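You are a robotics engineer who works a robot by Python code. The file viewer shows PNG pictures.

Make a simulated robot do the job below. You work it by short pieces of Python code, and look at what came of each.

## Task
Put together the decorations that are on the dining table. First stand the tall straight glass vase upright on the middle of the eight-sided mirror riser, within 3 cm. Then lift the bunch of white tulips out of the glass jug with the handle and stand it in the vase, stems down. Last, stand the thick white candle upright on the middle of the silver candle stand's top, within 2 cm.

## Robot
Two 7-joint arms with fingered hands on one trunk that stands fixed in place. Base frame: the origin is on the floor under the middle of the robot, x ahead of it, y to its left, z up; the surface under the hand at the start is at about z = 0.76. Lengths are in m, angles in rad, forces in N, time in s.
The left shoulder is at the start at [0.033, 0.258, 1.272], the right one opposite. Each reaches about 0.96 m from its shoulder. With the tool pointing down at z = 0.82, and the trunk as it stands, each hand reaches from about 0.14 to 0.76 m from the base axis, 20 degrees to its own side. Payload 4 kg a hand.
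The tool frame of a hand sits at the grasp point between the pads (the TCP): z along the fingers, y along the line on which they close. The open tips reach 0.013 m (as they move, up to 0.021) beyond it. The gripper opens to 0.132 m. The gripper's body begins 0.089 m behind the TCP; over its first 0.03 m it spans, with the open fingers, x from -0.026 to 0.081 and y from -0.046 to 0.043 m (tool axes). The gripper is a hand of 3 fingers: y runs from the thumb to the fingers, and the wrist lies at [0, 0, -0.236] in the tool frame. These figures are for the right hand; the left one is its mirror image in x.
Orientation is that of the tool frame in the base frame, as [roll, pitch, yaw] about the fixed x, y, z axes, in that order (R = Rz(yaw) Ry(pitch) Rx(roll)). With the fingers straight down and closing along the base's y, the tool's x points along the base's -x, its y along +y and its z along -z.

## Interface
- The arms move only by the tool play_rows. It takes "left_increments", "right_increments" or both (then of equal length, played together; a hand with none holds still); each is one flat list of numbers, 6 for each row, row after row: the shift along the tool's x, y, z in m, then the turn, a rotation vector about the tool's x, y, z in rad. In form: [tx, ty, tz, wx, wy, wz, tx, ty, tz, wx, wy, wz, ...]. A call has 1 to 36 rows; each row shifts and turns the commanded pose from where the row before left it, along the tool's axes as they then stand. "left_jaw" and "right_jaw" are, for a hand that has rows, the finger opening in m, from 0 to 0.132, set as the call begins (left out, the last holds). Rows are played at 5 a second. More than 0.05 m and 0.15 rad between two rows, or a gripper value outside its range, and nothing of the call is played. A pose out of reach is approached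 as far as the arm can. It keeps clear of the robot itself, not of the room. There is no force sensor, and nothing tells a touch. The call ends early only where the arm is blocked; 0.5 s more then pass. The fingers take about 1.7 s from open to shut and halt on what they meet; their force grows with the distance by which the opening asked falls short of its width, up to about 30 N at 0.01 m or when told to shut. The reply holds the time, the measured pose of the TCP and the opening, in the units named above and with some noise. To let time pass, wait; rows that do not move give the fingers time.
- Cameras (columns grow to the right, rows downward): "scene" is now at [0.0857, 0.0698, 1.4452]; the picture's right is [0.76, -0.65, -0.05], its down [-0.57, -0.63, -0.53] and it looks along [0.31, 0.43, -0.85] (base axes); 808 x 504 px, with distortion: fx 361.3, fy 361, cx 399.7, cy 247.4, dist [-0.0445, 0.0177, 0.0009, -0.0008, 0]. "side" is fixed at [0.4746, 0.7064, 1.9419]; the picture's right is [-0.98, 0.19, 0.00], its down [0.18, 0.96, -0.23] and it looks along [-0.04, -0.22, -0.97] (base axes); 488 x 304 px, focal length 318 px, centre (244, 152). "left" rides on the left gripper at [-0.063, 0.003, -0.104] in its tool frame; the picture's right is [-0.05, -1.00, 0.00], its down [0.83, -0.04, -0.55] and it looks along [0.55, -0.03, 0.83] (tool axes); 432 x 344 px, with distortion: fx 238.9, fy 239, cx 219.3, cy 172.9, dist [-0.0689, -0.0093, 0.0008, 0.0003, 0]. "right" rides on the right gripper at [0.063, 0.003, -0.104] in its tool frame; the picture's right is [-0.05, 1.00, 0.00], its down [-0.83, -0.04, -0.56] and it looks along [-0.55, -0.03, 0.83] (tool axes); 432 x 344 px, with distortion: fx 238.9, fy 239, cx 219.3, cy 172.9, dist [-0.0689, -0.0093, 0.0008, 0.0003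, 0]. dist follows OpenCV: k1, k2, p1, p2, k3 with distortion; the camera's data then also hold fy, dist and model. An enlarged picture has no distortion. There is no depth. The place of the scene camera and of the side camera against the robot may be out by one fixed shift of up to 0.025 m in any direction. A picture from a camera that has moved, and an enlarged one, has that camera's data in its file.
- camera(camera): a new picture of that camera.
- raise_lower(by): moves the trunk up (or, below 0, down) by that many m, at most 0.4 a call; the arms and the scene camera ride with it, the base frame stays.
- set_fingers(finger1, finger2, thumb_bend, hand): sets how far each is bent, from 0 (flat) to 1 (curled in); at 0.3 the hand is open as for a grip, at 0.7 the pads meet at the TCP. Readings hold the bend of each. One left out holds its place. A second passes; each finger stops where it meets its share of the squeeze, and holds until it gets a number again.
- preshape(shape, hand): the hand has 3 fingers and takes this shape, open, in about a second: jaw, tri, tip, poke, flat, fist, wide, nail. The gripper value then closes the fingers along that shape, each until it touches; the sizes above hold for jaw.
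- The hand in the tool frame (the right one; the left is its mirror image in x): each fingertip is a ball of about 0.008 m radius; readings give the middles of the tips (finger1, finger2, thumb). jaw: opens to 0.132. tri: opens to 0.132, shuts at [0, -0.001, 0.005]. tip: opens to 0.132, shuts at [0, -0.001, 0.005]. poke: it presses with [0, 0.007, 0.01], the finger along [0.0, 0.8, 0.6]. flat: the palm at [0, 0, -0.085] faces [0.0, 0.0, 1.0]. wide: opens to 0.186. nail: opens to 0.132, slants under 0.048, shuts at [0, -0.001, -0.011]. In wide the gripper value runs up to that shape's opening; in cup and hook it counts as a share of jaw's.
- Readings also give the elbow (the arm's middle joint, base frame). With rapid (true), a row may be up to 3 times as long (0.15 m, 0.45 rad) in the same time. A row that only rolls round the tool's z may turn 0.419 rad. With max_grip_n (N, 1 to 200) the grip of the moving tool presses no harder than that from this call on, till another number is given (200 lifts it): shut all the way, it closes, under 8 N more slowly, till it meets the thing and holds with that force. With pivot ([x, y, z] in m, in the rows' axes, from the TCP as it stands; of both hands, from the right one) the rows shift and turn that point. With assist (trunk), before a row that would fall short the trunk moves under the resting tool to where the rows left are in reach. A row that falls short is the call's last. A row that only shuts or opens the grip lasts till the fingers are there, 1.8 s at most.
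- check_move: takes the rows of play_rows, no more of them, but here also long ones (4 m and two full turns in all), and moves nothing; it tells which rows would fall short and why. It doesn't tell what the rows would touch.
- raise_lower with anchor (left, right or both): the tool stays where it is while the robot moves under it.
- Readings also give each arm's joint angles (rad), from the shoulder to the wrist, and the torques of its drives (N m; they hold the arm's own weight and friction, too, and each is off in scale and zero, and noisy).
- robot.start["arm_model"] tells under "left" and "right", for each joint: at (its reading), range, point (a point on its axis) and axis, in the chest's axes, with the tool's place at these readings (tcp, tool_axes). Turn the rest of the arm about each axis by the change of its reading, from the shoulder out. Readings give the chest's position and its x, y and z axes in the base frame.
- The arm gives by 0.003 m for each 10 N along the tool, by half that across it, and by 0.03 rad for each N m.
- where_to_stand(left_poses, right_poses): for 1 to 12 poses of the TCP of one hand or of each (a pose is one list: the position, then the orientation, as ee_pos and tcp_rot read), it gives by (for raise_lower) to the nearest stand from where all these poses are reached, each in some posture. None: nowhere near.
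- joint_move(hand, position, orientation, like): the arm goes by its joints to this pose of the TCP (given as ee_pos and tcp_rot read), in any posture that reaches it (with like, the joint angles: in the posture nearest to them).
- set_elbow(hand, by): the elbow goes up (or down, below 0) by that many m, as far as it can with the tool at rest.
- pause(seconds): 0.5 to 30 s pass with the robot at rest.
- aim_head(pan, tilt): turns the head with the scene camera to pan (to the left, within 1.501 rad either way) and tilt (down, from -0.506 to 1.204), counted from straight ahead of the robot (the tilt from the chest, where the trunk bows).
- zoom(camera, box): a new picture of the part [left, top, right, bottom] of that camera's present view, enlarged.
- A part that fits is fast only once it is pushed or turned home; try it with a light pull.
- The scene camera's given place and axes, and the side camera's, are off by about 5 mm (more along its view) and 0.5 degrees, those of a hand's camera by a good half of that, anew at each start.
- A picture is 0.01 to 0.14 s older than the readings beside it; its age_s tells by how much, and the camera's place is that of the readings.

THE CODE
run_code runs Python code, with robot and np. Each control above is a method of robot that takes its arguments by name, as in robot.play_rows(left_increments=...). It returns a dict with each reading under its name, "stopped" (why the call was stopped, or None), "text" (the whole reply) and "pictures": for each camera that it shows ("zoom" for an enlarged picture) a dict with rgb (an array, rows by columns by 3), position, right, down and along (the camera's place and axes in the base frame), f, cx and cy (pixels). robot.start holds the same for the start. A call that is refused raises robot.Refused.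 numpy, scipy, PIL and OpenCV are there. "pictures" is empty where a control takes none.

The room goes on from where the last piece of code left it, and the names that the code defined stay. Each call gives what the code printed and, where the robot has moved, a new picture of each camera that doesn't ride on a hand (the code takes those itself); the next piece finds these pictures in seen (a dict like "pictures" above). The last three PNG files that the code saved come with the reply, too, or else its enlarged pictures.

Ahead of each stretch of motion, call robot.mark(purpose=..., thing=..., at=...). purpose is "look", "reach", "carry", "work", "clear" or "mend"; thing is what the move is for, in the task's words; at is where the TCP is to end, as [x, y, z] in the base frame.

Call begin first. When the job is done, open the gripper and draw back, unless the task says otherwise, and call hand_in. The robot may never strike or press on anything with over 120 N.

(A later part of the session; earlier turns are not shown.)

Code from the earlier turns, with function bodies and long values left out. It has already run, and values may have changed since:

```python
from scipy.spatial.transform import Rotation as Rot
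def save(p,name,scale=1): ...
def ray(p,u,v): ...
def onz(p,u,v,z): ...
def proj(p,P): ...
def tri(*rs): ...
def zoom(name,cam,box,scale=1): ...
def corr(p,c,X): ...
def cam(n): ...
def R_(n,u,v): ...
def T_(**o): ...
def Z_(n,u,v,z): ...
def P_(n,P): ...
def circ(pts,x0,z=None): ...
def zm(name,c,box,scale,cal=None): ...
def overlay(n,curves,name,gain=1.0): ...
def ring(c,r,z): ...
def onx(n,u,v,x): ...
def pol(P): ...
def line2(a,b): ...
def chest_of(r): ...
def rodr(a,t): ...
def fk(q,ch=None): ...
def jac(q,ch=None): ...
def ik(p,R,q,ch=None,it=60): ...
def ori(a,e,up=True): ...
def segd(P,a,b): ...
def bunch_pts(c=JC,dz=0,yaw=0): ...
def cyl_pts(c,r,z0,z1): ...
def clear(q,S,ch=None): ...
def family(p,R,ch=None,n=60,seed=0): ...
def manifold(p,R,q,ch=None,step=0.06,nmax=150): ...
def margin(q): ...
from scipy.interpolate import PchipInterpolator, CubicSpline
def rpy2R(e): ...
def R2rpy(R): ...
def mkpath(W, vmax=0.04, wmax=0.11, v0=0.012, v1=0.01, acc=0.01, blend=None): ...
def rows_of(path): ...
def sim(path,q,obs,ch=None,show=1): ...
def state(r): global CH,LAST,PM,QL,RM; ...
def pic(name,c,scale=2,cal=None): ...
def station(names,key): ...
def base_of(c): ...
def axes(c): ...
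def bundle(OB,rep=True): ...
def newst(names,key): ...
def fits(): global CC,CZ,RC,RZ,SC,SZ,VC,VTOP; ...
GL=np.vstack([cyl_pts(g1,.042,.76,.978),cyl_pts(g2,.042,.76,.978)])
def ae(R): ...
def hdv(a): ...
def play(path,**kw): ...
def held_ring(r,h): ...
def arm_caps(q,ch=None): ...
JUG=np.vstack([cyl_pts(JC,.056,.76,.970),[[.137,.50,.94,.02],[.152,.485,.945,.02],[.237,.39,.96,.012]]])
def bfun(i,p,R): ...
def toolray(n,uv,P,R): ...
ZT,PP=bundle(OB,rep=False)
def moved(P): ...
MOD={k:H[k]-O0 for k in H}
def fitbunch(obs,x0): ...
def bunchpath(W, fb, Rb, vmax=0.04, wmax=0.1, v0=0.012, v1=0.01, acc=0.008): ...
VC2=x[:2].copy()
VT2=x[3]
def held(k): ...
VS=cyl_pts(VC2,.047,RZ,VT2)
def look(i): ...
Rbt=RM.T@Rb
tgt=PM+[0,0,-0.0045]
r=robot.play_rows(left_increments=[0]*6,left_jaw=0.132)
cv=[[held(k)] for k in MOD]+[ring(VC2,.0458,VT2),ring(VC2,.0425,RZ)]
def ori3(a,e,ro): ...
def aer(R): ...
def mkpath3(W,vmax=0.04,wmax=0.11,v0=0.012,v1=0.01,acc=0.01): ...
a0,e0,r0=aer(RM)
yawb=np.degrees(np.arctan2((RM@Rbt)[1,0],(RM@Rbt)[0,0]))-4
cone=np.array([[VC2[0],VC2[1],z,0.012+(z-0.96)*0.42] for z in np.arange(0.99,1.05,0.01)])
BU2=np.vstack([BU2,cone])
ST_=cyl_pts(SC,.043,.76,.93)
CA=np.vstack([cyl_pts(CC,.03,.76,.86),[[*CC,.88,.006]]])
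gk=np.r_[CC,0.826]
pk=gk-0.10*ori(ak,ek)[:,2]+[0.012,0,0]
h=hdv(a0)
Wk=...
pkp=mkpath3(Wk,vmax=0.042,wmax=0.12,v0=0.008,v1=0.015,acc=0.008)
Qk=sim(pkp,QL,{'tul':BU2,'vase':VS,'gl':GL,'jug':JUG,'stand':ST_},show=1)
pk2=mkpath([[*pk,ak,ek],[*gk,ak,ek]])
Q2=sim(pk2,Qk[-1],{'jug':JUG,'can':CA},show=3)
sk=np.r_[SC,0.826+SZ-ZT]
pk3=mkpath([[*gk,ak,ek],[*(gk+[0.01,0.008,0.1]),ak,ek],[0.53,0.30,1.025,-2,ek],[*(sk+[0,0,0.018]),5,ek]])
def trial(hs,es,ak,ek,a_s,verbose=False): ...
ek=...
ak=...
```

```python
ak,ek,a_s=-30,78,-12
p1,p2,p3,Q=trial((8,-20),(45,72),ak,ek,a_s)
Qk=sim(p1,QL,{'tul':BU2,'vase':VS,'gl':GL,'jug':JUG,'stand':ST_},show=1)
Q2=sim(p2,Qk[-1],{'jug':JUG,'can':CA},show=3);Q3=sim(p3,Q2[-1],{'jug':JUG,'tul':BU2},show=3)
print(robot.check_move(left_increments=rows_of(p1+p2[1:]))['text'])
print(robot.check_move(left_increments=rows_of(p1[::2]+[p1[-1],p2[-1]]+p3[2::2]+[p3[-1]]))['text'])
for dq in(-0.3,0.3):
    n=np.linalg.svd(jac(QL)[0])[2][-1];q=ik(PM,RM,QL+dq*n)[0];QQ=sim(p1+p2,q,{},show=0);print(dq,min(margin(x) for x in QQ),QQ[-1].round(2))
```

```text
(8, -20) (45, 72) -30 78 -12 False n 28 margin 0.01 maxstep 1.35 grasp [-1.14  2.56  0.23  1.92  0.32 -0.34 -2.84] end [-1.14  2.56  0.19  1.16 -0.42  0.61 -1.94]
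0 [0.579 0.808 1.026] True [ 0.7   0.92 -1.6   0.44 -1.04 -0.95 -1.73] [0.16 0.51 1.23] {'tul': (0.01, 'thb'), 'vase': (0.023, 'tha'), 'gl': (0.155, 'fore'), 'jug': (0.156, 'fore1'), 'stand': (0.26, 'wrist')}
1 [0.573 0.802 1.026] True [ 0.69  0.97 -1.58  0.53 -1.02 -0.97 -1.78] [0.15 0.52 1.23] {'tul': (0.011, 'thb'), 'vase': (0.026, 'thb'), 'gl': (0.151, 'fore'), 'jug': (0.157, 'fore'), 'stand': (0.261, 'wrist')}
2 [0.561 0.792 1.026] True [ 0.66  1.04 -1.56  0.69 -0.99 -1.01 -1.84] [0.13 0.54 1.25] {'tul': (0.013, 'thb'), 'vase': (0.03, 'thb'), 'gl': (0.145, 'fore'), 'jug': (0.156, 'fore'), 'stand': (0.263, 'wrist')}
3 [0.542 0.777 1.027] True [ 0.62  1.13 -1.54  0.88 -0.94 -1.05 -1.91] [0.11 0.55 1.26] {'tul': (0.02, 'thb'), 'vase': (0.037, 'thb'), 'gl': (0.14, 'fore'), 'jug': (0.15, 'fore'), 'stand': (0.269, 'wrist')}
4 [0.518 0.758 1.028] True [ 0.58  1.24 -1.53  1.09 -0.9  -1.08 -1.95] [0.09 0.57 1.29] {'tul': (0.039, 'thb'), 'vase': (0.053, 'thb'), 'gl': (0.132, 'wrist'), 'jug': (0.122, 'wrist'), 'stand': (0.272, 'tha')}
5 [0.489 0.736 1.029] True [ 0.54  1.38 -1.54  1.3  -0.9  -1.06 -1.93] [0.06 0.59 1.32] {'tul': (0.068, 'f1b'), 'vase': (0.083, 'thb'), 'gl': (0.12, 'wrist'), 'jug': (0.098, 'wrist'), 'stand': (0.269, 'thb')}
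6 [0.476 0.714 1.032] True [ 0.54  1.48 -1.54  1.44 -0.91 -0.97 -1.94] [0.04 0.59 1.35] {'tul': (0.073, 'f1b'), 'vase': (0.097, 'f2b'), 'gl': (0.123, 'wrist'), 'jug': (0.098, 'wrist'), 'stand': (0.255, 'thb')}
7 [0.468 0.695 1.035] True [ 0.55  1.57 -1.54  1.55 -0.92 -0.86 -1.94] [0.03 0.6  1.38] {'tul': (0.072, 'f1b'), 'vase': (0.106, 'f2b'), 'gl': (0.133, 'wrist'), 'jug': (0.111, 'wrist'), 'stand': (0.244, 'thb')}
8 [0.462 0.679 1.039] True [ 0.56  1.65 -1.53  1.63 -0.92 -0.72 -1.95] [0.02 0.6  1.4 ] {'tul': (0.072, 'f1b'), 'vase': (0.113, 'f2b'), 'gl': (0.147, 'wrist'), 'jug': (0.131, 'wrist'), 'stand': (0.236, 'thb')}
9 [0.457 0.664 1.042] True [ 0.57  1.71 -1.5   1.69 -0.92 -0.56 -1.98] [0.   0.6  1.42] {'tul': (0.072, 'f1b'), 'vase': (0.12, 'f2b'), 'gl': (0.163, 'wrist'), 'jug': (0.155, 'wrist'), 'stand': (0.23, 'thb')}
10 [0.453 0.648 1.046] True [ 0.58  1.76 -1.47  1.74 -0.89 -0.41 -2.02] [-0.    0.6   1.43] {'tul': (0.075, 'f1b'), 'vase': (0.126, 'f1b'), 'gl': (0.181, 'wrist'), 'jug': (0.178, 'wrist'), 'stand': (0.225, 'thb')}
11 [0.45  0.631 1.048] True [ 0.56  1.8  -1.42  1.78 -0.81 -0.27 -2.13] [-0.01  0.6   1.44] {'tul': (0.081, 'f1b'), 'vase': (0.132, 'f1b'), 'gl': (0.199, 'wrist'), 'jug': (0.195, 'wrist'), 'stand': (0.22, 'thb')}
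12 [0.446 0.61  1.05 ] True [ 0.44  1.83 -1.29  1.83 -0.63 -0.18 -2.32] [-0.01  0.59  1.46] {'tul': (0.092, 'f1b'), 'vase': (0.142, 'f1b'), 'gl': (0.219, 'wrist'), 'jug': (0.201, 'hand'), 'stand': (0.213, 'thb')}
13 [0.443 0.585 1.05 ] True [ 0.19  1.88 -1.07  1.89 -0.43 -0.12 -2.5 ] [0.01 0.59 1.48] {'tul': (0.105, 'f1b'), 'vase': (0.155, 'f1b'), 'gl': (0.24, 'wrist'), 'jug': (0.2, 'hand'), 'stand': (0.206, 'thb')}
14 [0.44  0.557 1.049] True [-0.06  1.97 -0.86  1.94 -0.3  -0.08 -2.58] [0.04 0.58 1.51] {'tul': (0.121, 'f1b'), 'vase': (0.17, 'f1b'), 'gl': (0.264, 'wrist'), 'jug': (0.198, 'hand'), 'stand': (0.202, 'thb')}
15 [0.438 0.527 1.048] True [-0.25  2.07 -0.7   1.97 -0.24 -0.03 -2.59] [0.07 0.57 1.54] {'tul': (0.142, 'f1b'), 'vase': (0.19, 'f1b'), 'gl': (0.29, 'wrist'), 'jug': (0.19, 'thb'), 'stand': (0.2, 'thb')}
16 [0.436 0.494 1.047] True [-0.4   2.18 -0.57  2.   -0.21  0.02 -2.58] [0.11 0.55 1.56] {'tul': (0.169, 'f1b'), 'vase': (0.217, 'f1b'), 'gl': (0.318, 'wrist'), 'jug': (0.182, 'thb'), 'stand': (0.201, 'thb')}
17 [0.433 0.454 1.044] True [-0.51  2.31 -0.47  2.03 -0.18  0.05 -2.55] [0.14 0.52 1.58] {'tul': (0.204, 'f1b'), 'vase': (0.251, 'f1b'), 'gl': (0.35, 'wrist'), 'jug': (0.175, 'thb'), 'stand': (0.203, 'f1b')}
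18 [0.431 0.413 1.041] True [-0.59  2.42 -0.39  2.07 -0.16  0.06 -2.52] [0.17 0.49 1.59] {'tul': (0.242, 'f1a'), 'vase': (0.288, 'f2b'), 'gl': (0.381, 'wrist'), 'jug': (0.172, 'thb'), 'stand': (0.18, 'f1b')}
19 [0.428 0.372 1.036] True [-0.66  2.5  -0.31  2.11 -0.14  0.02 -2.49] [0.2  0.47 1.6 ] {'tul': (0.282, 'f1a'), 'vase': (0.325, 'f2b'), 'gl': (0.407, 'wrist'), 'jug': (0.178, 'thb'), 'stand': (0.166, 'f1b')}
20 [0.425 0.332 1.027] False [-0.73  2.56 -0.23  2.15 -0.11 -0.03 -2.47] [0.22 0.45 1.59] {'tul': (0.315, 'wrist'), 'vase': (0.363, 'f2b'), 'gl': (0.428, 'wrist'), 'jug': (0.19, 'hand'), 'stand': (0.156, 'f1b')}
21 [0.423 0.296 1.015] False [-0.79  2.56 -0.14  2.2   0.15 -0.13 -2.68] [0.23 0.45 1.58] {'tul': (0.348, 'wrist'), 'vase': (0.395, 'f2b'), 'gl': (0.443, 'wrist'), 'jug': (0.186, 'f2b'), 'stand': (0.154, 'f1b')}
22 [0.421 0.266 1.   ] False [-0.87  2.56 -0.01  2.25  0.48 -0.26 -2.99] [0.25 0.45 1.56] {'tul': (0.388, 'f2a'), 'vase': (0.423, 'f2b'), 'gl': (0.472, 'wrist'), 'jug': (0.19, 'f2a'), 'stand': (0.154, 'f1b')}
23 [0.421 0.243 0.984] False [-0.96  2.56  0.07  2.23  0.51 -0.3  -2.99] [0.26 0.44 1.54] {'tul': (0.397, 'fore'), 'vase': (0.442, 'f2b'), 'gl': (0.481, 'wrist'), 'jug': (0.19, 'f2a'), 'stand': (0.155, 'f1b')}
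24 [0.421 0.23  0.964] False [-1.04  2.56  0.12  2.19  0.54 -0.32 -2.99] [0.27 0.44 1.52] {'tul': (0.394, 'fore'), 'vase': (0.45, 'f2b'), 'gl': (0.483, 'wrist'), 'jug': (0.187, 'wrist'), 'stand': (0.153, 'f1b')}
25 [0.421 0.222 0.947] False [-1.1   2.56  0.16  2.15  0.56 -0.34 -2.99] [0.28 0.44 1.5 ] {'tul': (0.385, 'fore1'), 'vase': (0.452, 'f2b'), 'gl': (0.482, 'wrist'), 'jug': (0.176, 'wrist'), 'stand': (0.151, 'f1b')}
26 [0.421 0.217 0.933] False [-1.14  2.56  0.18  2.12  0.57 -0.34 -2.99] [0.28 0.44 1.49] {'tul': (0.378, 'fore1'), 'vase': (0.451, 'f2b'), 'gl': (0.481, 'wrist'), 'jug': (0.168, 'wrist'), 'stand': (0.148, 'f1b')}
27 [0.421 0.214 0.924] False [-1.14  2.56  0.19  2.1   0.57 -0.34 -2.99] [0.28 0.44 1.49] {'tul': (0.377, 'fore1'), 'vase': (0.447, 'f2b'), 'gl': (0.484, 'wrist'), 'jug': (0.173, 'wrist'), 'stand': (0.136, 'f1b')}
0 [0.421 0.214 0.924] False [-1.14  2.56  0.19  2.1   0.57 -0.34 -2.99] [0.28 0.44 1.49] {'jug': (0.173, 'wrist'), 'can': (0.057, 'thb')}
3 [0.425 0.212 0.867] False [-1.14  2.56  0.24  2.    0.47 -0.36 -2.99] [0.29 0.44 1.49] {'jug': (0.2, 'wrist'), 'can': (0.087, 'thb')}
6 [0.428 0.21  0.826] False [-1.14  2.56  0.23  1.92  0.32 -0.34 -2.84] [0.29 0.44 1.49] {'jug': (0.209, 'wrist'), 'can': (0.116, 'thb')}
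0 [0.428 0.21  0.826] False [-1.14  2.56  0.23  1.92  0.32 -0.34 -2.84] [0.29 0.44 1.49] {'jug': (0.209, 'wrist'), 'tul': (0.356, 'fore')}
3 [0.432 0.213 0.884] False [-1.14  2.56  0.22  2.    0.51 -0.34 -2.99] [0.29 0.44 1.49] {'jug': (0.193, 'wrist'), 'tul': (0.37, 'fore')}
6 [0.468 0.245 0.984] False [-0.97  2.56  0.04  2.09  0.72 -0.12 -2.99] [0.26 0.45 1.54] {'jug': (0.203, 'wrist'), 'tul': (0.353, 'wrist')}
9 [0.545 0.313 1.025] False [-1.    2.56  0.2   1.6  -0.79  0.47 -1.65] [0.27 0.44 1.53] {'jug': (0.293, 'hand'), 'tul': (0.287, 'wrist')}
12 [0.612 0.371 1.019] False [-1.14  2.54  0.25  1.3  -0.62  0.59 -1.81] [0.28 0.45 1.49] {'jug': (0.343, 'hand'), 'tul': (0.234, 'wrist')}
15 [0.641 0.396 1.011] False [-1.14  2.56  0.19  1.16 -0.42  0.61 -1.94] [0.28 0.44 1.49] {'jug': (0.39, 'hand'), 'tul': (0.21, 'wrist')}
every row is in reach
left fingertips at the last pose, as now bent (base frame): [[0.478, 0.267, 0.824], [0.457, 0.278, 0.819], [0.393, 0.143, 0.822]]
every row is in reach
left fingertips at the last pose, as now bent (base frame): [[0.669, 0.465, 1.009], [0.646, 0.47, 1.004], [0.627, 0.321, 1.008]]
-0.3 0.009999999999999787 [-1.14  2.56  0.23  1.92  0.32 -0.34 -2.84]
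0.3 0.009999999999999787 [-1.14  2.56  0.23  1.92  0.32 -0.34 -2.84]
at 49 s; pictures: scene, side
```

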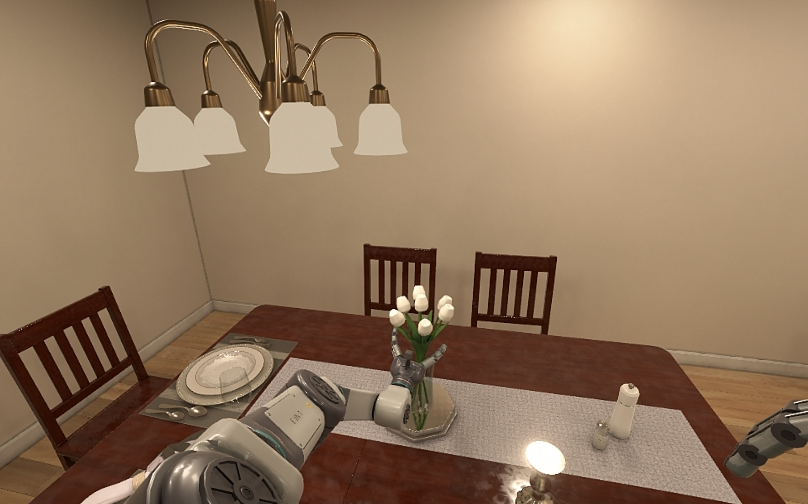

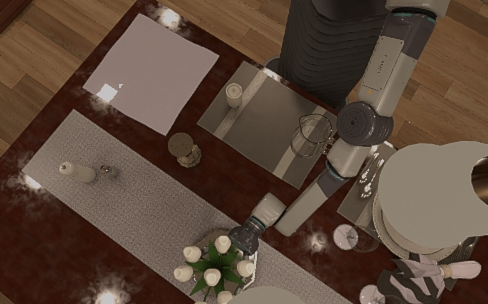

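```python
Wr=[[*PM,a0,e0,r0],[*(PM-0.06*h+[0,0,0.001]),a0,e0+4,r0*.8],[*(PM-0.125*h+[0,0,0.005]),a0-4,e0+14,r0*.4],[*(PM-0.165*h+[0.005,-0.012,0.02]),a0-10,e0+27,0]]
pr=mkpath3(Wr,vmax=0.04,wmax=0.12,v0=0.008,v1=0.03,acc=0.008)
Qr=sim(pr,QL,{'tul':BU2,'vase':VS,'gl':GL,'jug':JUG},show=2)
ak,ek,a_s=-25,78,-8
gk=np.r_[CC,0.826];pk=gk-0.125*ori(ak,ek)[:,2]+0.012*hdv(ak)
M=manifold(pk,ori(ak,ek),np.array([0.69,0.95,-1.35,1.75,-2.2,0.9,-1.38]),step=0.12)
for qe in M[::2]:
    L=[Qr[-1]+(qe-Qr[-1])*f for f in np.linspace(0,1,21)]
    print(qe.round(2),'m %.2f'%margin(qe),'d %.2f'%np.linalg.norm(qe-Qr[-1]),fk(qe)[2][3].round(2),{k:min(clear(q,S) for q in L) for k,S in {'tul':BU2,'jug':JUG,'stand':ST_,'can':CA}.items()})
qe=min(M,key=lambda q:np.linalg.norm(q-Qr[-1]))
print(qe,[fk(Qr[-1]+(qe-Qr[-1])*f)[0].round(3).tolist() for f in np.linspace(0,1,9)])
p2=mkpath([[*pk,ak,ek],[*gk,ak,ek]]);Q2=sim(p2,qe,{'jug':JUG,'can':CA},show=3)
sk=np.r_[SC,0.826+SZ-ZT]
p3=mkpath([[*gk,ak,ek],[*(gk+[0.01,0.008,0.1]),ak,ek],[0.53,0.30,1.025,(ak+a_s)/2,ek],[*(sk+[0,0,0.018]),a_s,ek]]);Q3=sim(p3,Q2[-1],{'jug':JUG,'tul':BU2},show=3)
```

```text
0 [0.579 0.808 1.026] True [ 0.7   0.92 -1.6   0.44 -1.04 -0.95 -1.73] [0.16 0.51 1.23] {'tul': (0.01, 'thb'), 'vase': (0.023, 'tha'), 'gl': (0.155, 'fore'), 'jug': (0.156, 'fore1')}
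2 [0.563 0.795 1.026] True [ 0.66  1.03 -1.56  0.65 -0.99 -1.   -1.83] [0.14 0.53 1.24] {'tul': (0.013, 'thb'), 'vase': (0.029, 'thb'), 'gl': (0.146, 'fore'), 'jug': (0.156, 'fore')}
4 [0.527 0.765 1.027] True [ 0.59  1.2  -1.53  1.01 -0.91 -1.07 -1.95] [0.1  0.56 1.28] {'tul': (0.031, 'thb'), 'vase': (0.046, 'thb'), 'gl': (0.137, 'wrist'), 'jug': (0.132, 'wrist')}
6 [0.483 0.729 1.031] True [ 0.54  1.42 -1.54  1.37 -0.87 -1.03 -1.96] [0.05 0.59 1.33] {'tul': (0.07, 'f1b'), 'vase': (0.092, 'thb'), 'gl': (0.124, 'wrist'), 'jug': (0.098, 'wrist')}
8 [0.463 0.704 1.038] True [ 0.54  1.56 -1.54  1.56 -0.86 -0.92 -1.96] [0.03 0.6  1.37] {'tul': (0.079, 'f1b'), 'vase': (0.113, 'f2b'), 'gl': (0.135, 'wrist'), 'jug': (0.108, 'wrist')}
10 [0.457 0.691 1.046] True [ 0.55  1.64 -1.53  1.65 -0.84 -0.81 -1.97] [0.02 0.6  1.4 ] {'tul': (0.078, 'f1b'), 'vase': (0.122, 'f2b'), 'gl': (0.149, 'wrist'), 'jug': (0.128, 'wrist')}
[-0.05  0.23 -0.02  2.01 -2.83  1.74 -1.87] m 0.03 d 3.90 [0.02 0.34 1.07] {'tul': (0.078, 'f1b'), 'jug': (0.072, 'fore1'), 'stand': (0.06, 'f1b'), 'can': (0.076, 'f2b')}
[-0.02  0.37 -0.1   1.99 -2.72  1.69 -1.75] m 0.15 d 3.73 [0.03 0.38 1.08] {'tul': (0.078, 'f1b'), 'jug': (0.072, 'fore1'), 'stand': (0.061, 'f1b'), 'can': (0.068, 'f2b')}
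[ 0.03  0.5  -0.2   1.97 -2.61  1.64 -1.63] m 0.25 d 3.56 [0.05 0.42 1.1 ] {'tul': (0.078, 'f1b'), 'jug': (0.078, 'wrist'), 'stand': (0.063, 'f1b'), 'can': (0.056, 'f2b')}
[ 0.09  0.63 -0.32  1.96 -2.51  1.58 -1.53] m 0.35 d 3.39 [0.07 0.45 1.13] {'tul': (0.078, 'f1b'), 'jug': (0.081, 'wrist'), 'stand': (0.064, 'f1b'), 'can': (0.042, 'f2b')}
[ 0.17  0.74 -0.44  1.94 -2.43  1.51 -1.43] m 0.44 d 3.22 [0.08 0.48 1.15] {'tul': (0.078, 'f1b'), 'jug': (0.084, 'wrist'), 'stand': (0.07, 'f1b'), 'can': (0.035, 'f2b')}
[ 0.28  0.83 -0.59  1.93 -2.35  1.44 -1.35] m 0.51 d 3.06 [0.1  0.5  1.18] {'tul': (0.078, 'f1b'), 'jug': (0.088, 'wrist'), 'stand': (0.071, 'f1b'), 'can': (0.038, 'f2b')}
[ 0.39  0.91 -0.74  1.92 -2.28  1.37 -1.28] m 0.58 d 2.92 [0.12 0.51 1.2 ] {'tul': (0.078, 'f1b'), 'jug': (0.091, 'wrist'), 'stand': (0.077, 'f1b'), 'can': (0.046, 'f2b')}
[ 0.52  0.96 -0.9   1.92 -2.23  1.3  -1.22] m 0.60 d 2.80 [0.13 0.52 1.23] {'tul': (0.078, 'f1b'), 'jug': (0.093, 'wrist'), 'stand': (0.079, 'f1b'), 'can': (0.052, 'f2b')}
[ 0.66  1.   -1.07  1.91 -2.18  1.24 -1.17] m 0.60 d 2.71 [0.15 0.53 1.25] {'tul': (0.078, 'f1b'), 'jug': (0.094, 'wrist'), 'stand': (0.081, 'f1b'), 'can': (0.056, 'f2b')}
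[ 0.81  1.03 -1.24  1.91 -2.14  1.19 -1.12] m 0.61 d 2.64 [0.16 0.53 1.27] {'tul': (0.078, 'f1b'), 'jug': (0.095, 'wrist'), 'stand': (0.083, 'f1b'), 'can': (0.058, 'f2b')}
[ 0.95  1.04 -1.41  1.9  -2.1   1.13 -1.08] m 0.61 d 2.59 [0.18 0.54 1.29] {'tul': (0.078, 'f1b'), 'jug': (0.094, 'wrist'), 'stand': (0.084, 'f1b'), 'can': (0.058, 'f2b')}
[ 1.1   1.04 -1.58  1.9  -2.06  1.07 -1.04] m 0.62 d 2.57 [0.19 0.54 1.31] {'tul': (0.078, 'f1b'), 'jug': (0.093, 'wrist'), 'stand': (0.084, 'f1b'), 'can': (0.056, 'f2b')}
[ 1.25  1.03 -1.76  1.89 -2.02  1.01 -1.  ] m 0.62 d 2.57 [0.2  0.53 1.33] {'tul': (0.078, 'f1b'), 'jug': (0.091, 'wrist'), 'stand': (0.082, 'f1b'), 'can': (0.053, 'f2b')}
[ 1.39  1.   -1.93  1.89 -1.98  0.95 -0.97] m 0.62 d 2.59 [0.21 0.53 1.35] {'tul': (0.078, 'f1b'), 'jug': (0.087, 'wrist'), 'stand': (0.08, 'f1b'), 'can': (0.047, 'f2b')}
[ 1.53  0.96 -2.09  1.89 -1.94  0.88 -0.93] m 0.47 d 2.64 [0.23 0.52 1.38] {'tul': (0.078, 'f1b'), 'jug': (0.083, 'wrist'), 'stand': (0.076, 'f1b'), 'can': (0.039, 'f2b')}
[ 1.66  0.89 -2.26  1.89 -1.89  0.8  -0.88] m 0.31 d 2.69 [0.24 0.51 1.4 ] {'tul': (0.078, 'f1b'), 'jug': (0.078, 'wrist'), 'stand': (0.072, 'f1b'), 'can': (0.028, 'f2b')}
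[ 1.78  0.81 -2.41  1.88 -1.84  0.71 -0.84] m 0.15 d 2.75 [0.26 0.49 1.43] {'tul': (0.078, 'f1b'), 'jug': (0.072, 'wrist'), 'stand': (0.069, 'f1b'), 'can': (0.017, 'f2b')}
[ 1.1757  1.0344 -1.6704  1.8965 -2.0375  1.0446 -1.024 ] [[0.457, 0.691, 1.046], [0.492, 0.579, 1.008], [0.504, 0.469, 0.982], [0.496, 0.37, 0.967], [0.474, 0.292, 0.956], [0.447, 0.239, 0.947], [0.424, 0.212, 0.941], [0.412, 0.206, 0.94], [0.416, 0.216, 0.948]]
0 [0.416 0.216 0.948] True [ 1.18  1.03 -1.67  1.9  -2.04  1.04 -1.02] [0.19 0.53 1.32] {'jug': (0.194, 'f2a'), 'can': (0.082, 'thb')}
3 [0.422 0.213 0.89 ] True [ 1.1   0.95 -1.7   1.76 -2.09  0.95 -1.02] [0.21 0.52 1.3 ] {'jug': (0.185, 'hand'), 'can': (0.045, 'thb')}
6 [0.428 0.21  0.834] True [ 1.03  0.86 -1.73  1.61 -2.12  0.85 -1.04] [0.22 0.5  1.27] {'jug': (0.163, 'fore'), 'can': (0.028, 'thb')}
7 [0.428 0.21  0.826] True [ 1.02  0.85 -1.73  1.59 -2.13  0.84 -1.04] [0.22 0.49 1.27] {'jug': (0.159, 'fore'), 'can': (0.022, 'hand')}
0 [0.428 0.21  0.826] True [ 1.02  0.85 -1.73  1.59 -2.13  0.84 -1.04] [0.22 0.49 1.27] {'jug': (0.159, 'fore'), 'tul': (0.298, 'fore1')}
3 [0.432 0.213 0.884] True [ 1.1   0.93 -1.7   1.72 -2.08  0.94 -1.05] [0.21 0.51 1.29] {'jug': (0.191, 'hand'), 'tul': (0.297, 'fore1')}
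6 [0.468 0.245 0.984] True [ 1.24  1.04 -1.63  1.79 -1.91  1.08 -1.14] [0.2  0.54 1.34] {'jug': (0.234, 'hand'), 'tul': (0.297, 'fore1')}
9 [0.545 0.313 1.025] True [ 1.3   1.04 -1.57  1.55 -1.76  1.14 -1.29] [0.2  0.54 1.35] {'jug': (0.293, 'hand'), 'tul': (0.277, 'fore')}
12 [0.612 0.371 1.019] True [ 1.3   0.94 -1.54  1.23 -1.69  1.12 -1.45] [0.23 0.52 1.34] {'jug': (0.302, 'fore1'), 'tul': (0.233, 'fore')}
15 [0.641 0.396 1.011] True [ 1.29  0.88 -1.53  1.05 -1.65  1.11 -1.53] [0.24 0.5  1.34] {'jug': (0.297, 'upper'), 'tul': (0.214, 'fore')}
at 49 s; pictures: none, as the robot has not moved
```

```python
pk=gk-0.135*ori(ak,ek)[:,2]+0.012*hdv(ak)
qe,ok=ik(pk,ori(ak,ek),np.array([0.98,1.04,-1.44,1.9,-2.1,1.13,-1.08]));print(qe,ok)
robot.mark(purpose='clear',thing='bunch of white tulips',at=[float(x) for x in pr[-1][0]])
r=play(pr)
L=[QL+(qe-QL)*f for f in np.linspace(0,1,21)]
cl={k:min(clear(q,S) for q in L) for k,S in {'tul':BU2,'jug':JUG,'stand':ST_,'can':CA}.items()};print(cl)
assert r['stopped'] is None and min(v[0] for v in cl.values())>0.04
robot.mark(purpose='reach',thing='thick white candle',at=[float(x) for x in gk])
r=robot.joint_move(hand='left',position=[float(x) for x in pk],orientation=[float(x) for x in R2rpy(ori(ak,ek))],like=[float(x) for x in qe]);state(r)
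pic('h15','left',2.5);newst(['h15'],'left15')
overlay('h15',[ring(CC,.0298,CZ),ring(CC,.0298,ZT),[PP['flame']],[PP['matA']],[PP['matB']],[PP['lfr']],[PP['lfl']]],'h15o.png')
```

```text
[ 0.9864  1.0557 -1.4309  1.9236 -2.0783  1.1372 -1.0741] True
t 51.3 stopped None tcp [0.4558 0.689  1.0462] head 29.7 tilt 16.1 yz -0.003 w 0.1319 bend [0.3, 0.3, 0.3]
  q [ 0.527  1.649 -1.511  1.669 -0.84  -0.822 -1.972] elbow [0.0161, 0.5999, 1.4014] chest [-0.0268  0.0034  1.4031] tau [5.83, 15.28, 6.33, 0.44, 0.03, -0.8, 0.14]
  err [-0.0009 -0.0015  0.0001] [-0.0017 -0.0041  0.0034]
{'tul': (0.08, 'f1b'), 'jug': (0.094, 'wrist'), 'stand': (0.087, 'f1b'), 'can': (0.062, 'f2b')}
t 54.5 stopped None tcp [0.4134 0.2162 0.9591] head -25.1 tilt 77.9 yz 0.001 w 0.1319 bend [0.3, 0.3, 0.3]
  q [ 0.972  1.056 -1.417  1.934 -2.087  1.143 -1.068] elbow [0.1738, 0.5392, 1.2997] chest [-0.0243  0.0013  1.4048] tau [14.45, 3.02, 8.15, 4.85, 0.85, -0.17, 0.08]
at 55 s; pictures: scene, side, h15.png, h15o.png
```

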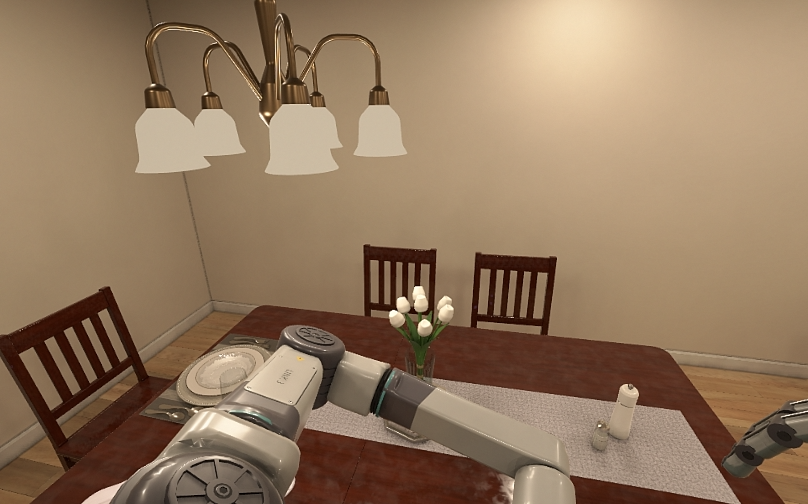

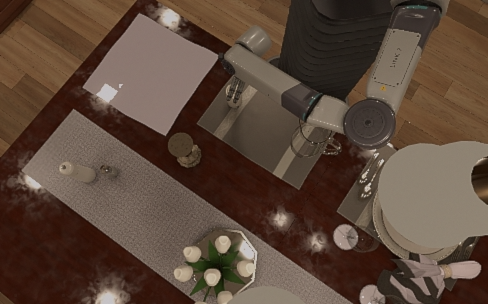

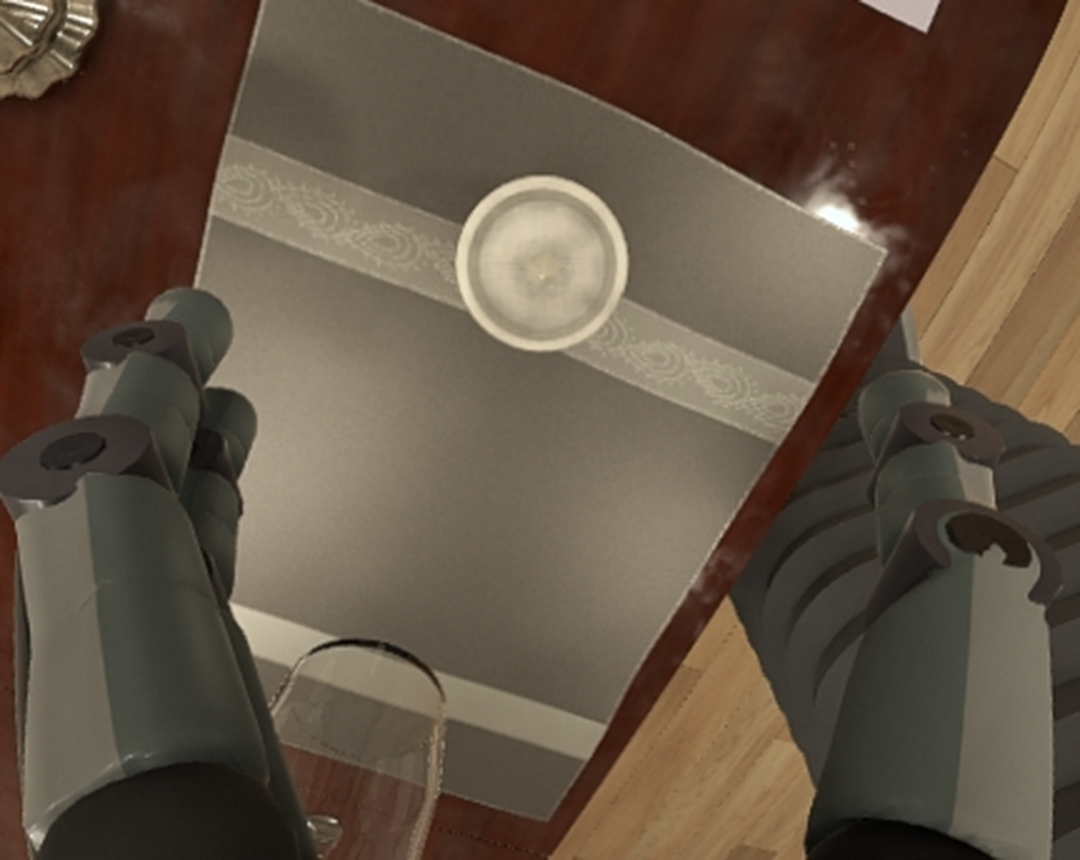

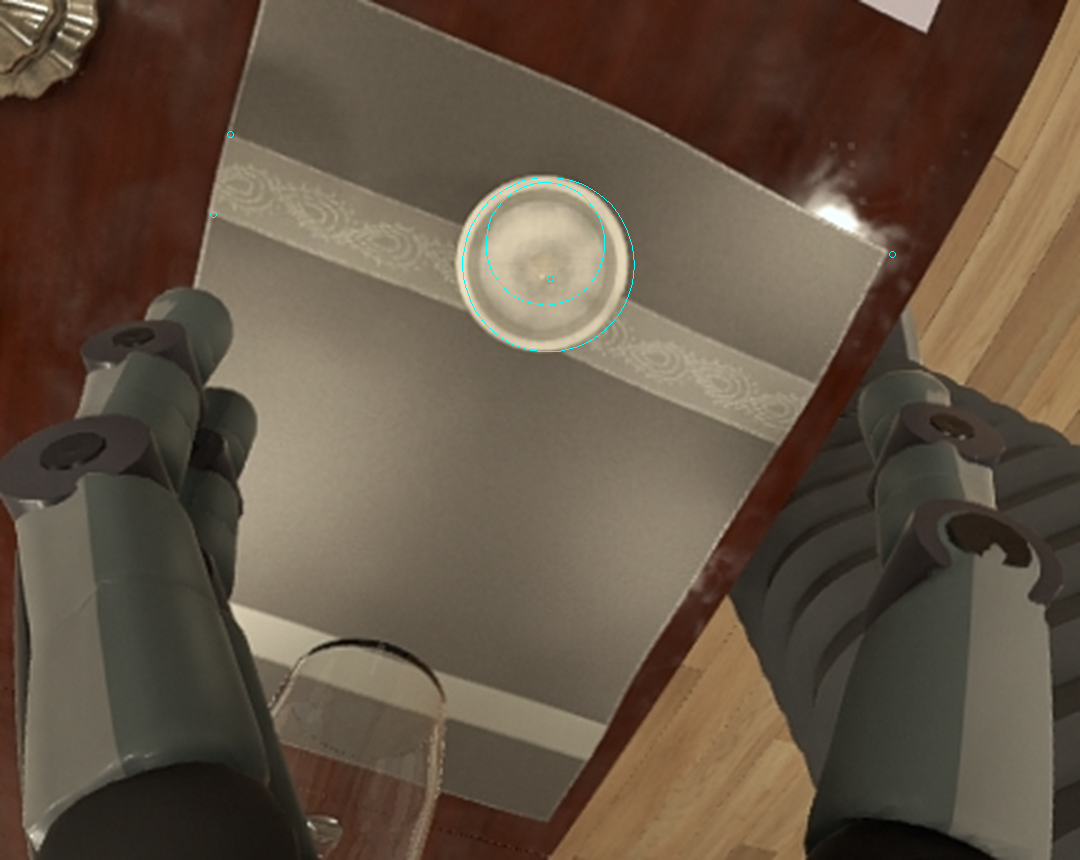

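```python
xc,e=circ({'h15':[(455,263),(542,175),(629,263),(542,352),(480,201),(604,201),(604,325),(480,325)]},[.43,.21,.03,.86],CZ);print(xc,e)
CG=0.6*xc[:2]+0.4*CC
gk=np.r_[CG,0.829]-0.001*hdv(ak);ac,ec=ae(RM)
p2=mkpath([[*PM,ac,ec],[*(gk-0.055*ori(ak,ek)[:,2]+0.006*hdv(ak)),ak,ek],[*gk,ak,ek]],vmax=0.03,v1=0.008)
r=play(p2,left_jaw=0.10)
r=robot.play_rows(left_increments=[0]*6,left_jaw=0.0,max_grip_n=12);state(r);print(r['left_fingertips'])
pic('h16','left',2.5);newst(['h16'],'left16')
overlay('h16',[ring(CG,.0298,CZ),ring(CG,.0298,ZT),[[*CG,PP['flame'][2]]]],'h16.png')
```

```text
[0.4297 0.2119 0.0302] 0.0001
t 57.2 stopped None tcp [0.4282 0.2141 0.829 ] head -25.0 tilt 78.0 yz 0.004 w 0.0995 bend [0.4, 0.4, 0.4]
  q [ 0.827  0.876 -1.478  1.613 -2.203  0.93  -1.119] elbow [0.1898, 0.4983, 1.2465] chest [-0.0242  0.0011  1.4048] tau [14.87, 3.95, 7.69, 4.92, 0.82, -0.28, 0.06]
  err [-0.0001  0.0025  0.    ] [ 0.0029 -0.002  -0.0005]
t 59.8 stopped None tcp [0.4283 0.2139 0.8288] head -25.1 tilt 78.0 yz 0.002 w 0.0532 bend [0.55, 0.55, 0.52]
  q [ 0.827  0.876 -1.478  1.611 -2.203  0.93  -1.119] elbow [0.1898, 0.4983, 1.2465] chest [-0.0241  0.0011  1.4048] tau [14.92, 3.52, 7.95, 5.14, 0.81, -0.26, 0.08]
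[[-0.0124, 0.0318, 0.0054], [0.012, 0.0323, 0.0055], [0.0004, -0.0373, 0.0042]]
at 60 s; pictures: scene, side, h16.png
```

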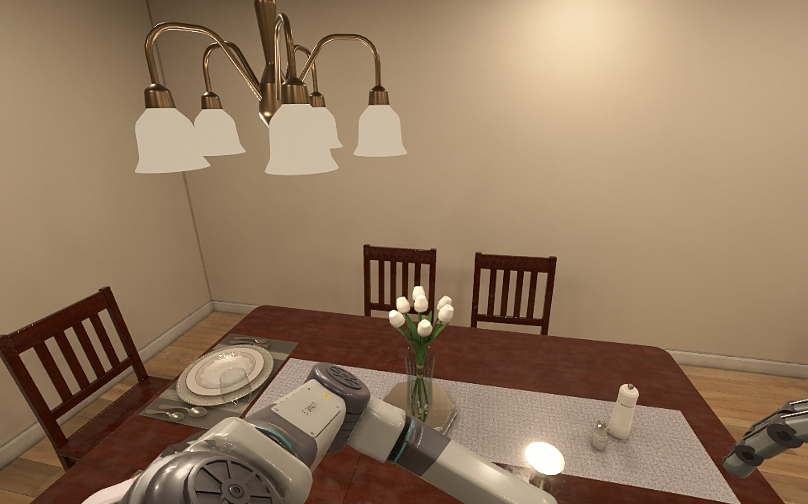

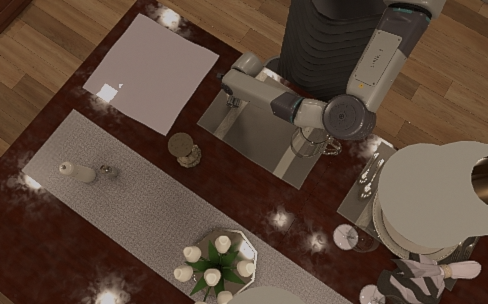

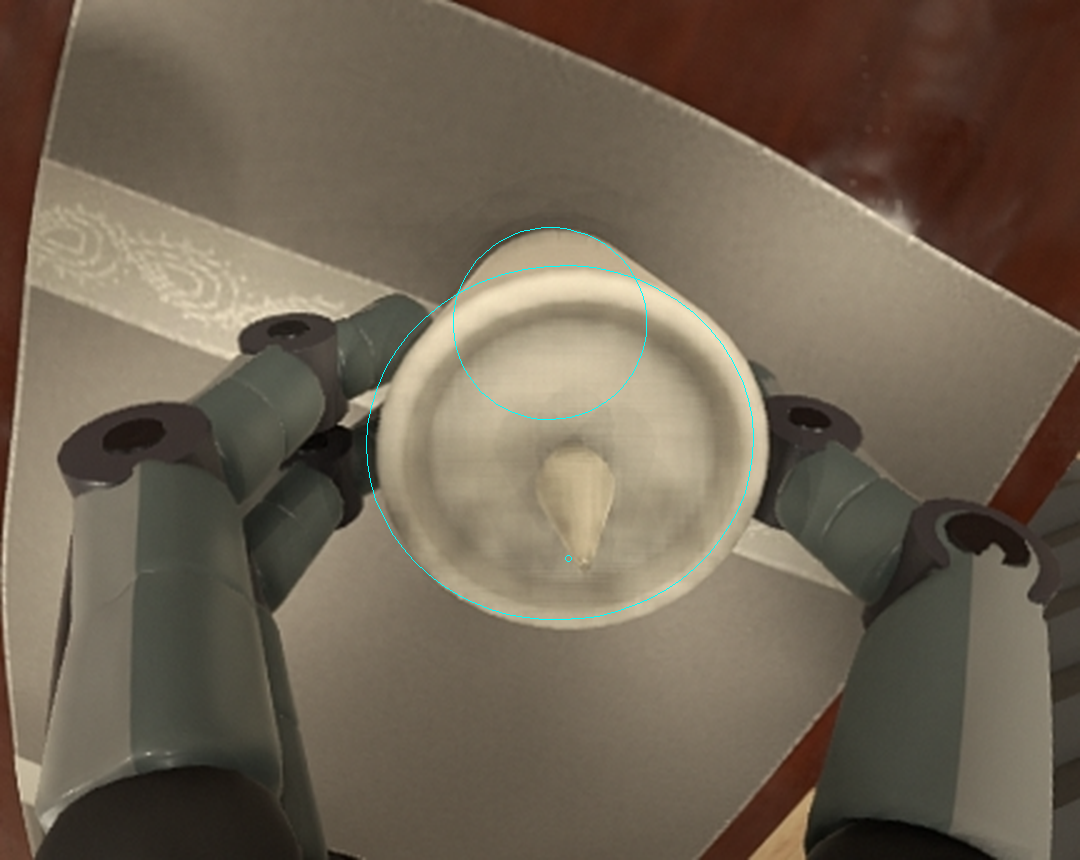

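```python
xc,e=circ({'h16':[(378,445),(565,268),(770,440),(572,629),(430,325),(712,320),(720,565),(425,565)]},[.43,.21,.03,.86],CZ);print(xc,e)
Pk0,Rk0=PM.copy(),RM.copy();ac,ec=ae(RM)
cb_tool=RM.T@(np.r_[0.5*xc[:2]+0.5*CG,ZT+0.001]-PM);cu_tool=RM.T@np.array([0,0,1.])
Rs=ori(a_s,ec);sk=np.r_[SC,SZ]-Rs@cb_tool;print(sk)
p3=mkpath([[*PM,ac,ec],[*(PM+[0.006,0.005,0.07]),ac,ec],[0.485,0.262,0.995,ac+5,ec],[0.565,0.33,1.03,a_s-5,ec],[*(sk+[0,0,0.02]),a_s,ec]],vmax=0.036,acc=0.008)
Q3=sim(p3,QL,{'jug':JUG,'tul':BU2},show=4)
print([(round(float(np.linalg.norm((p+R@cb_tool)[:2]-SC)),3),round(float((p+R@cb_tool)[2]-SZ),3)) for p,R in p3])
c=robot.check_move(left_increments=rows_of(p3))['text'];print(c);assert 'every row is in reach' in c
robot.mark(purpose='carry',thing='thick white candle',at=[float(x) for x in sk])
r=play(p3);print(r['left_fingertips'])
pic('h17','left',2.5);newst(['h17'],'left17')
cb=PM+RM@cb_tool
cv=[ring(cb,.0298,cb[2]),ring(cb,.0298,cb[2]+CZ-ZT-0.001),ring(SC,.0419,SZ)]
overlay('h17',cv,'h17.png')
zm('c17','scene',[495,400,600,504],1.8);newst(['c17'],'scene17');overlay('c17',cv,'c17.png')
zm('s17','side',[130,100,240,190],2.5);overlay('s17',cv,'s17.png')
```

```text
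[0.4274 0.2095 0.0304] 0.0004
[0.6401 0.399  0.9946]
0 [0.428 0.214 0.829] True [ 0.83  0.88 -1.48  1.6  -2.19  0.92 -1.13] [0.19 0.5  1.24] {'jug': (0.143, 'fore'), 'tul': (0.305, 'fore1')}
4 [0.437 0.221 0.912] True [ 0.92  0.99 -1.43  1.77 -2.1   1.06 -1.14] [0.19 0.52 1.28] {'jug': (0.196, 'hand'), 'tul': (0.3, 'fore1')}
8 [0.508 0.282 1.011] True [ 1.06  1.06 -1.32  1.69 -1.91  1.2  -1.24] [0.19 0.54 1.32] {'jug': (0.264, 'hand'), 'tul': (0.286, 'fore1')}
12 [0.6   0.362 1.028] True [ 1.13  0.96 -1.27  1.31 -1.82  1.22 -1.43] [0.21 0.52 1.32] {'jug': (0.282, 'upper'), 'tul': (0.24, 'fore')}
16 [0.64  0.399 1.015] True [ 1.14  0.88 -1.26  1.06 -1.8   1.2  -1.55] [0.23 0.5  1.31] {'jug': (0.274, 'upper'), 'tul': (0.211, 'fore')}
[(0.282, -0.166), (0.282, -0.156), (0.281, -0.139), (0.278, -0.114), (0.271, -0.083), (0.255, -0.051), (0.234, -0.023), (0.208, 0.0), (0.177, 0.017), (0.144, 0.029), (0.11, 0.035), (0.08, 0.035), (0.055, 0.033), (0.034, 0.03), (0.018, 0.026), (0.007, 0.022), (0.0, 0.02)]
every row is in reach
left fingertips at the last pose, as now bent (base frame): [[0.657, 0.428, 1.011], [0.634, 0.431, 1.006], [0.636, 0.36, 1.01]]
t 63.6 stopped None tcp [0.6401 0.3984 1.0131] head -7.8 tilt 78.1 yz -0.004 w 0.0532 bend [0.56, 0.55, 0.52]
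  q [ 1.124  0.876 -1.232  1.079 -1.822  1.216 -1.531] elbow [0.2317, 0.4991, 1.3124] chest [-0.0238  0.0029  1.4059] tau [21.33, 4.37, 8.9, 3.67, 0.88, -0.37, 0.15]
  err [-0.     -0.0006 -0.0015] [-0.004   0.0036  0.0031]
[[-0.0124, 0.0318, 0.0054], [0.012, 0.0323, 0.0055], [0.0004, -0.0373, 0.0042]]
c17 (507, 808, 3) 1681.7 -298.9 -717.6
s17 (304, 488, 3) 1075.8 443.3 175.6
at 64 s; pictures: scene, side, h17.png, c17.png, s17.png
```

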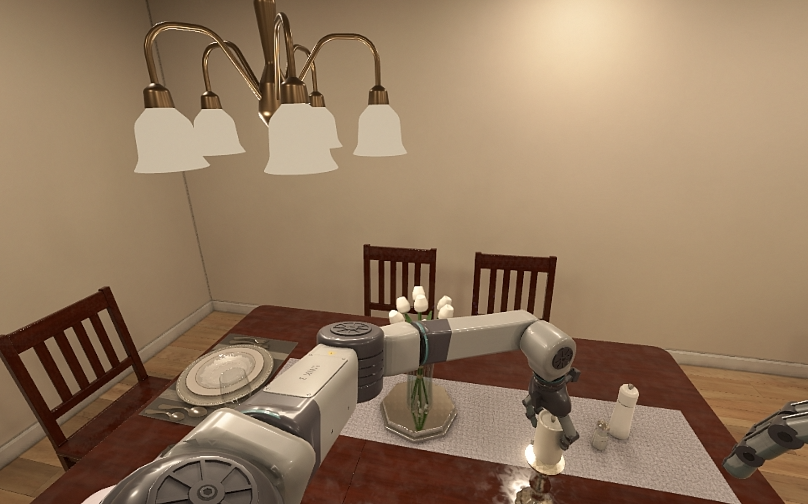

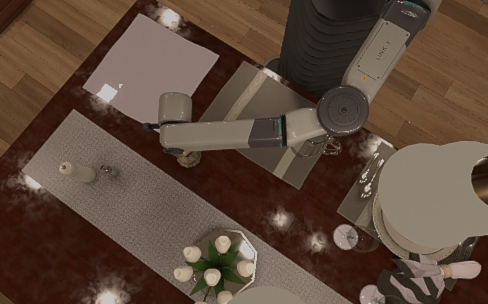

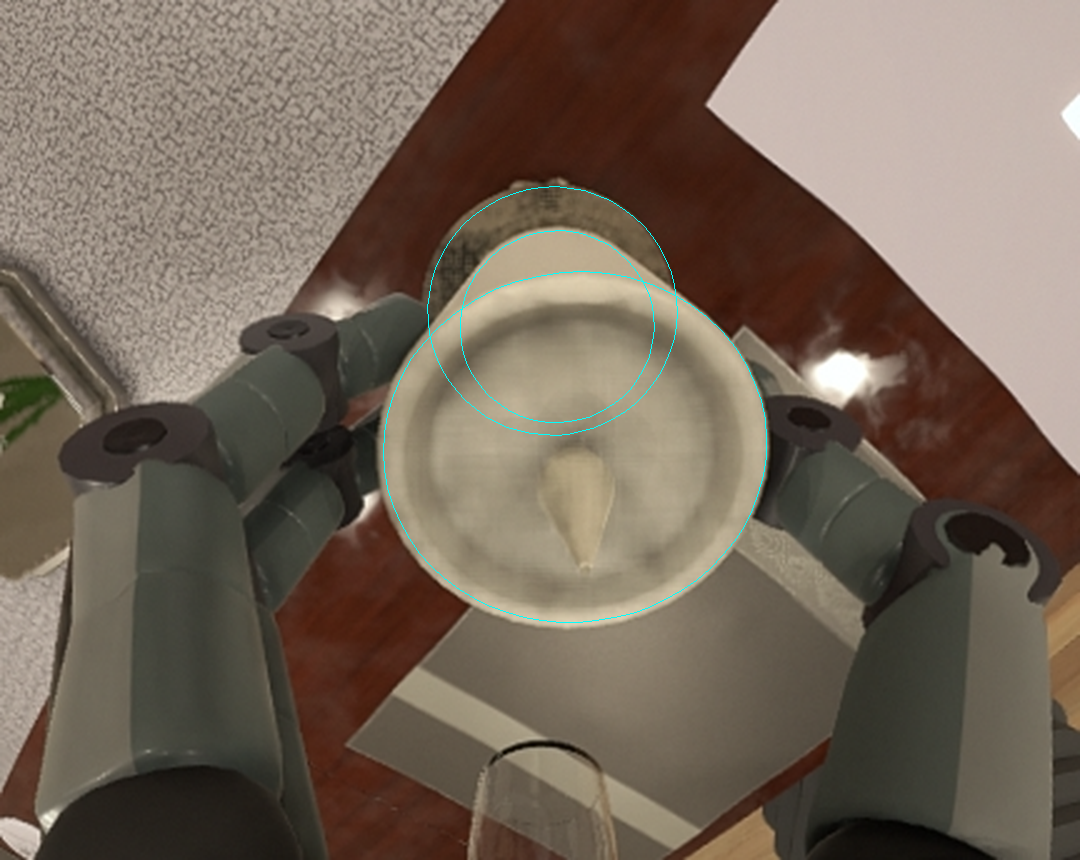

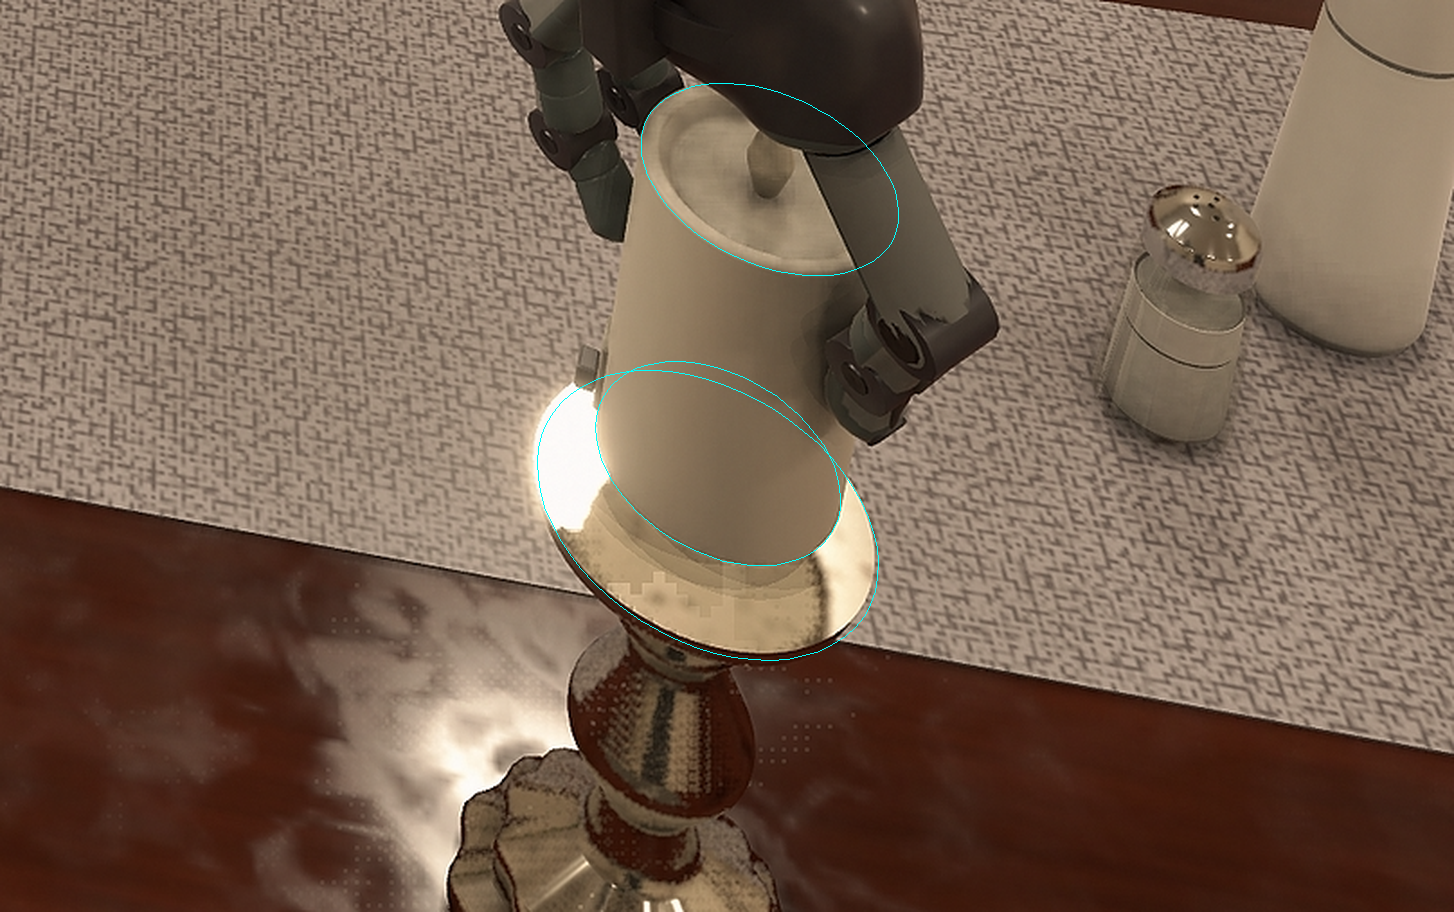

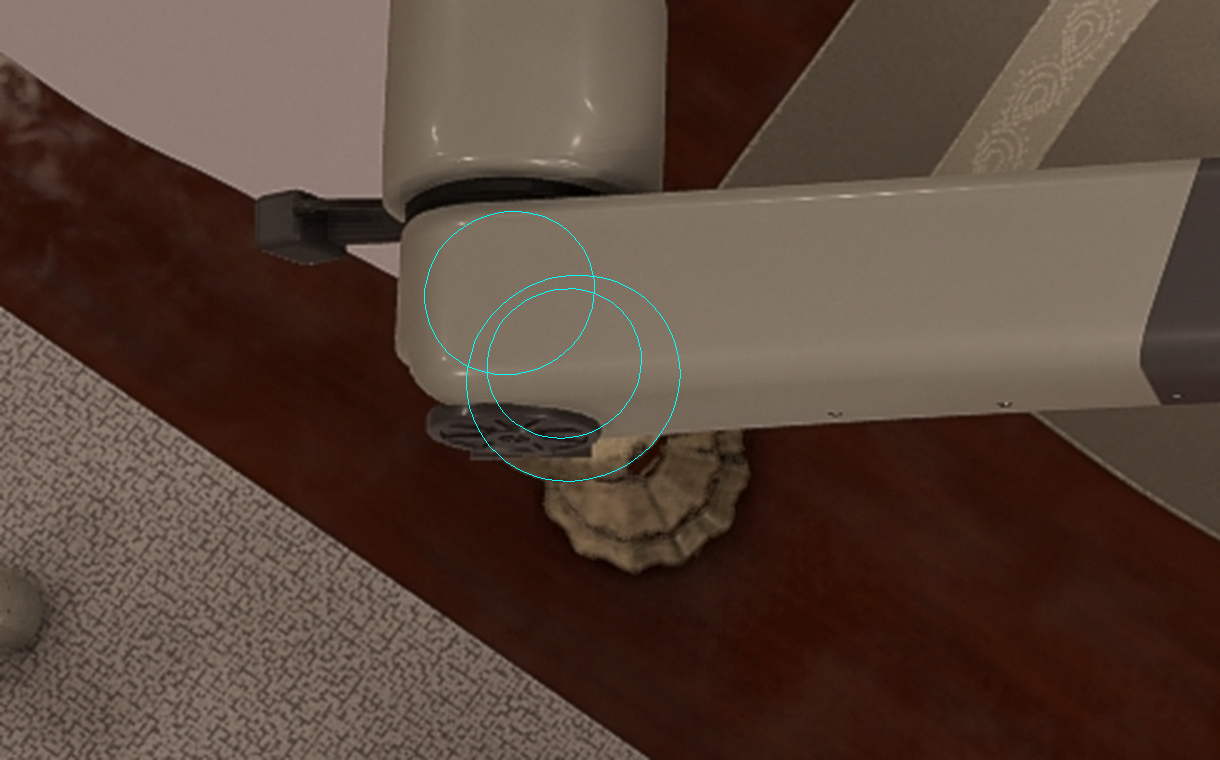

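```python
tgt=np.r_[SC+[0.0005,0.001],SZ-0.001]-RM@cb_tool
r=play([(PM,RM)]+[(PM+(tgt-PM)*f,RM) for f in (0.28,0.58,0.8,0.93,1.0)]);print(r['left_fingertips'],PM+RM@cb_tool)
pic('h18','left',2.5);newst(['h18'],'left18')
zm('c18','scene',[495,400,600,504],1.8);newst(['c18'],'scene18')
cb=PM+RM@cb_tool;overlay('c18',[ring(cb,.0298,SZ),ring(SC,.0419,SZ)],'c18o.png')
```

```text
t 64.9 stopped None tcp [0.6404 0.401  0.9964] head -7.8 tilt 78.1 yz -0.004 w 0.0532 bend [0.56, 0.55, 0.53]
  q [ 1.101  0.859 -1.234  1.044 -1.822  1.183 -1.55 ] elbow [0.2328, 0.4962, 1.3045] chest [-0.0249  0.0019  1.4056] tau [17.15, 3.67, 6.83, 3.23, 0.76, 0.04, 0.13]
  err [-0.0004  0.0007  0.0028] [-0.0001 -0.001   0.    ]
[[-0.0124, 0.0318, 0.0054], [0.012, 0.0323, 0.0055], [0.0004, -0.0373, 0.0042]] [0.6413 0.3972 0.9298]
c18 (507, 808, 3) 1681.7 -298.9 -717.6
at 65 s; pictures: scene, side, h18.png, c18.png, c18o.png
```

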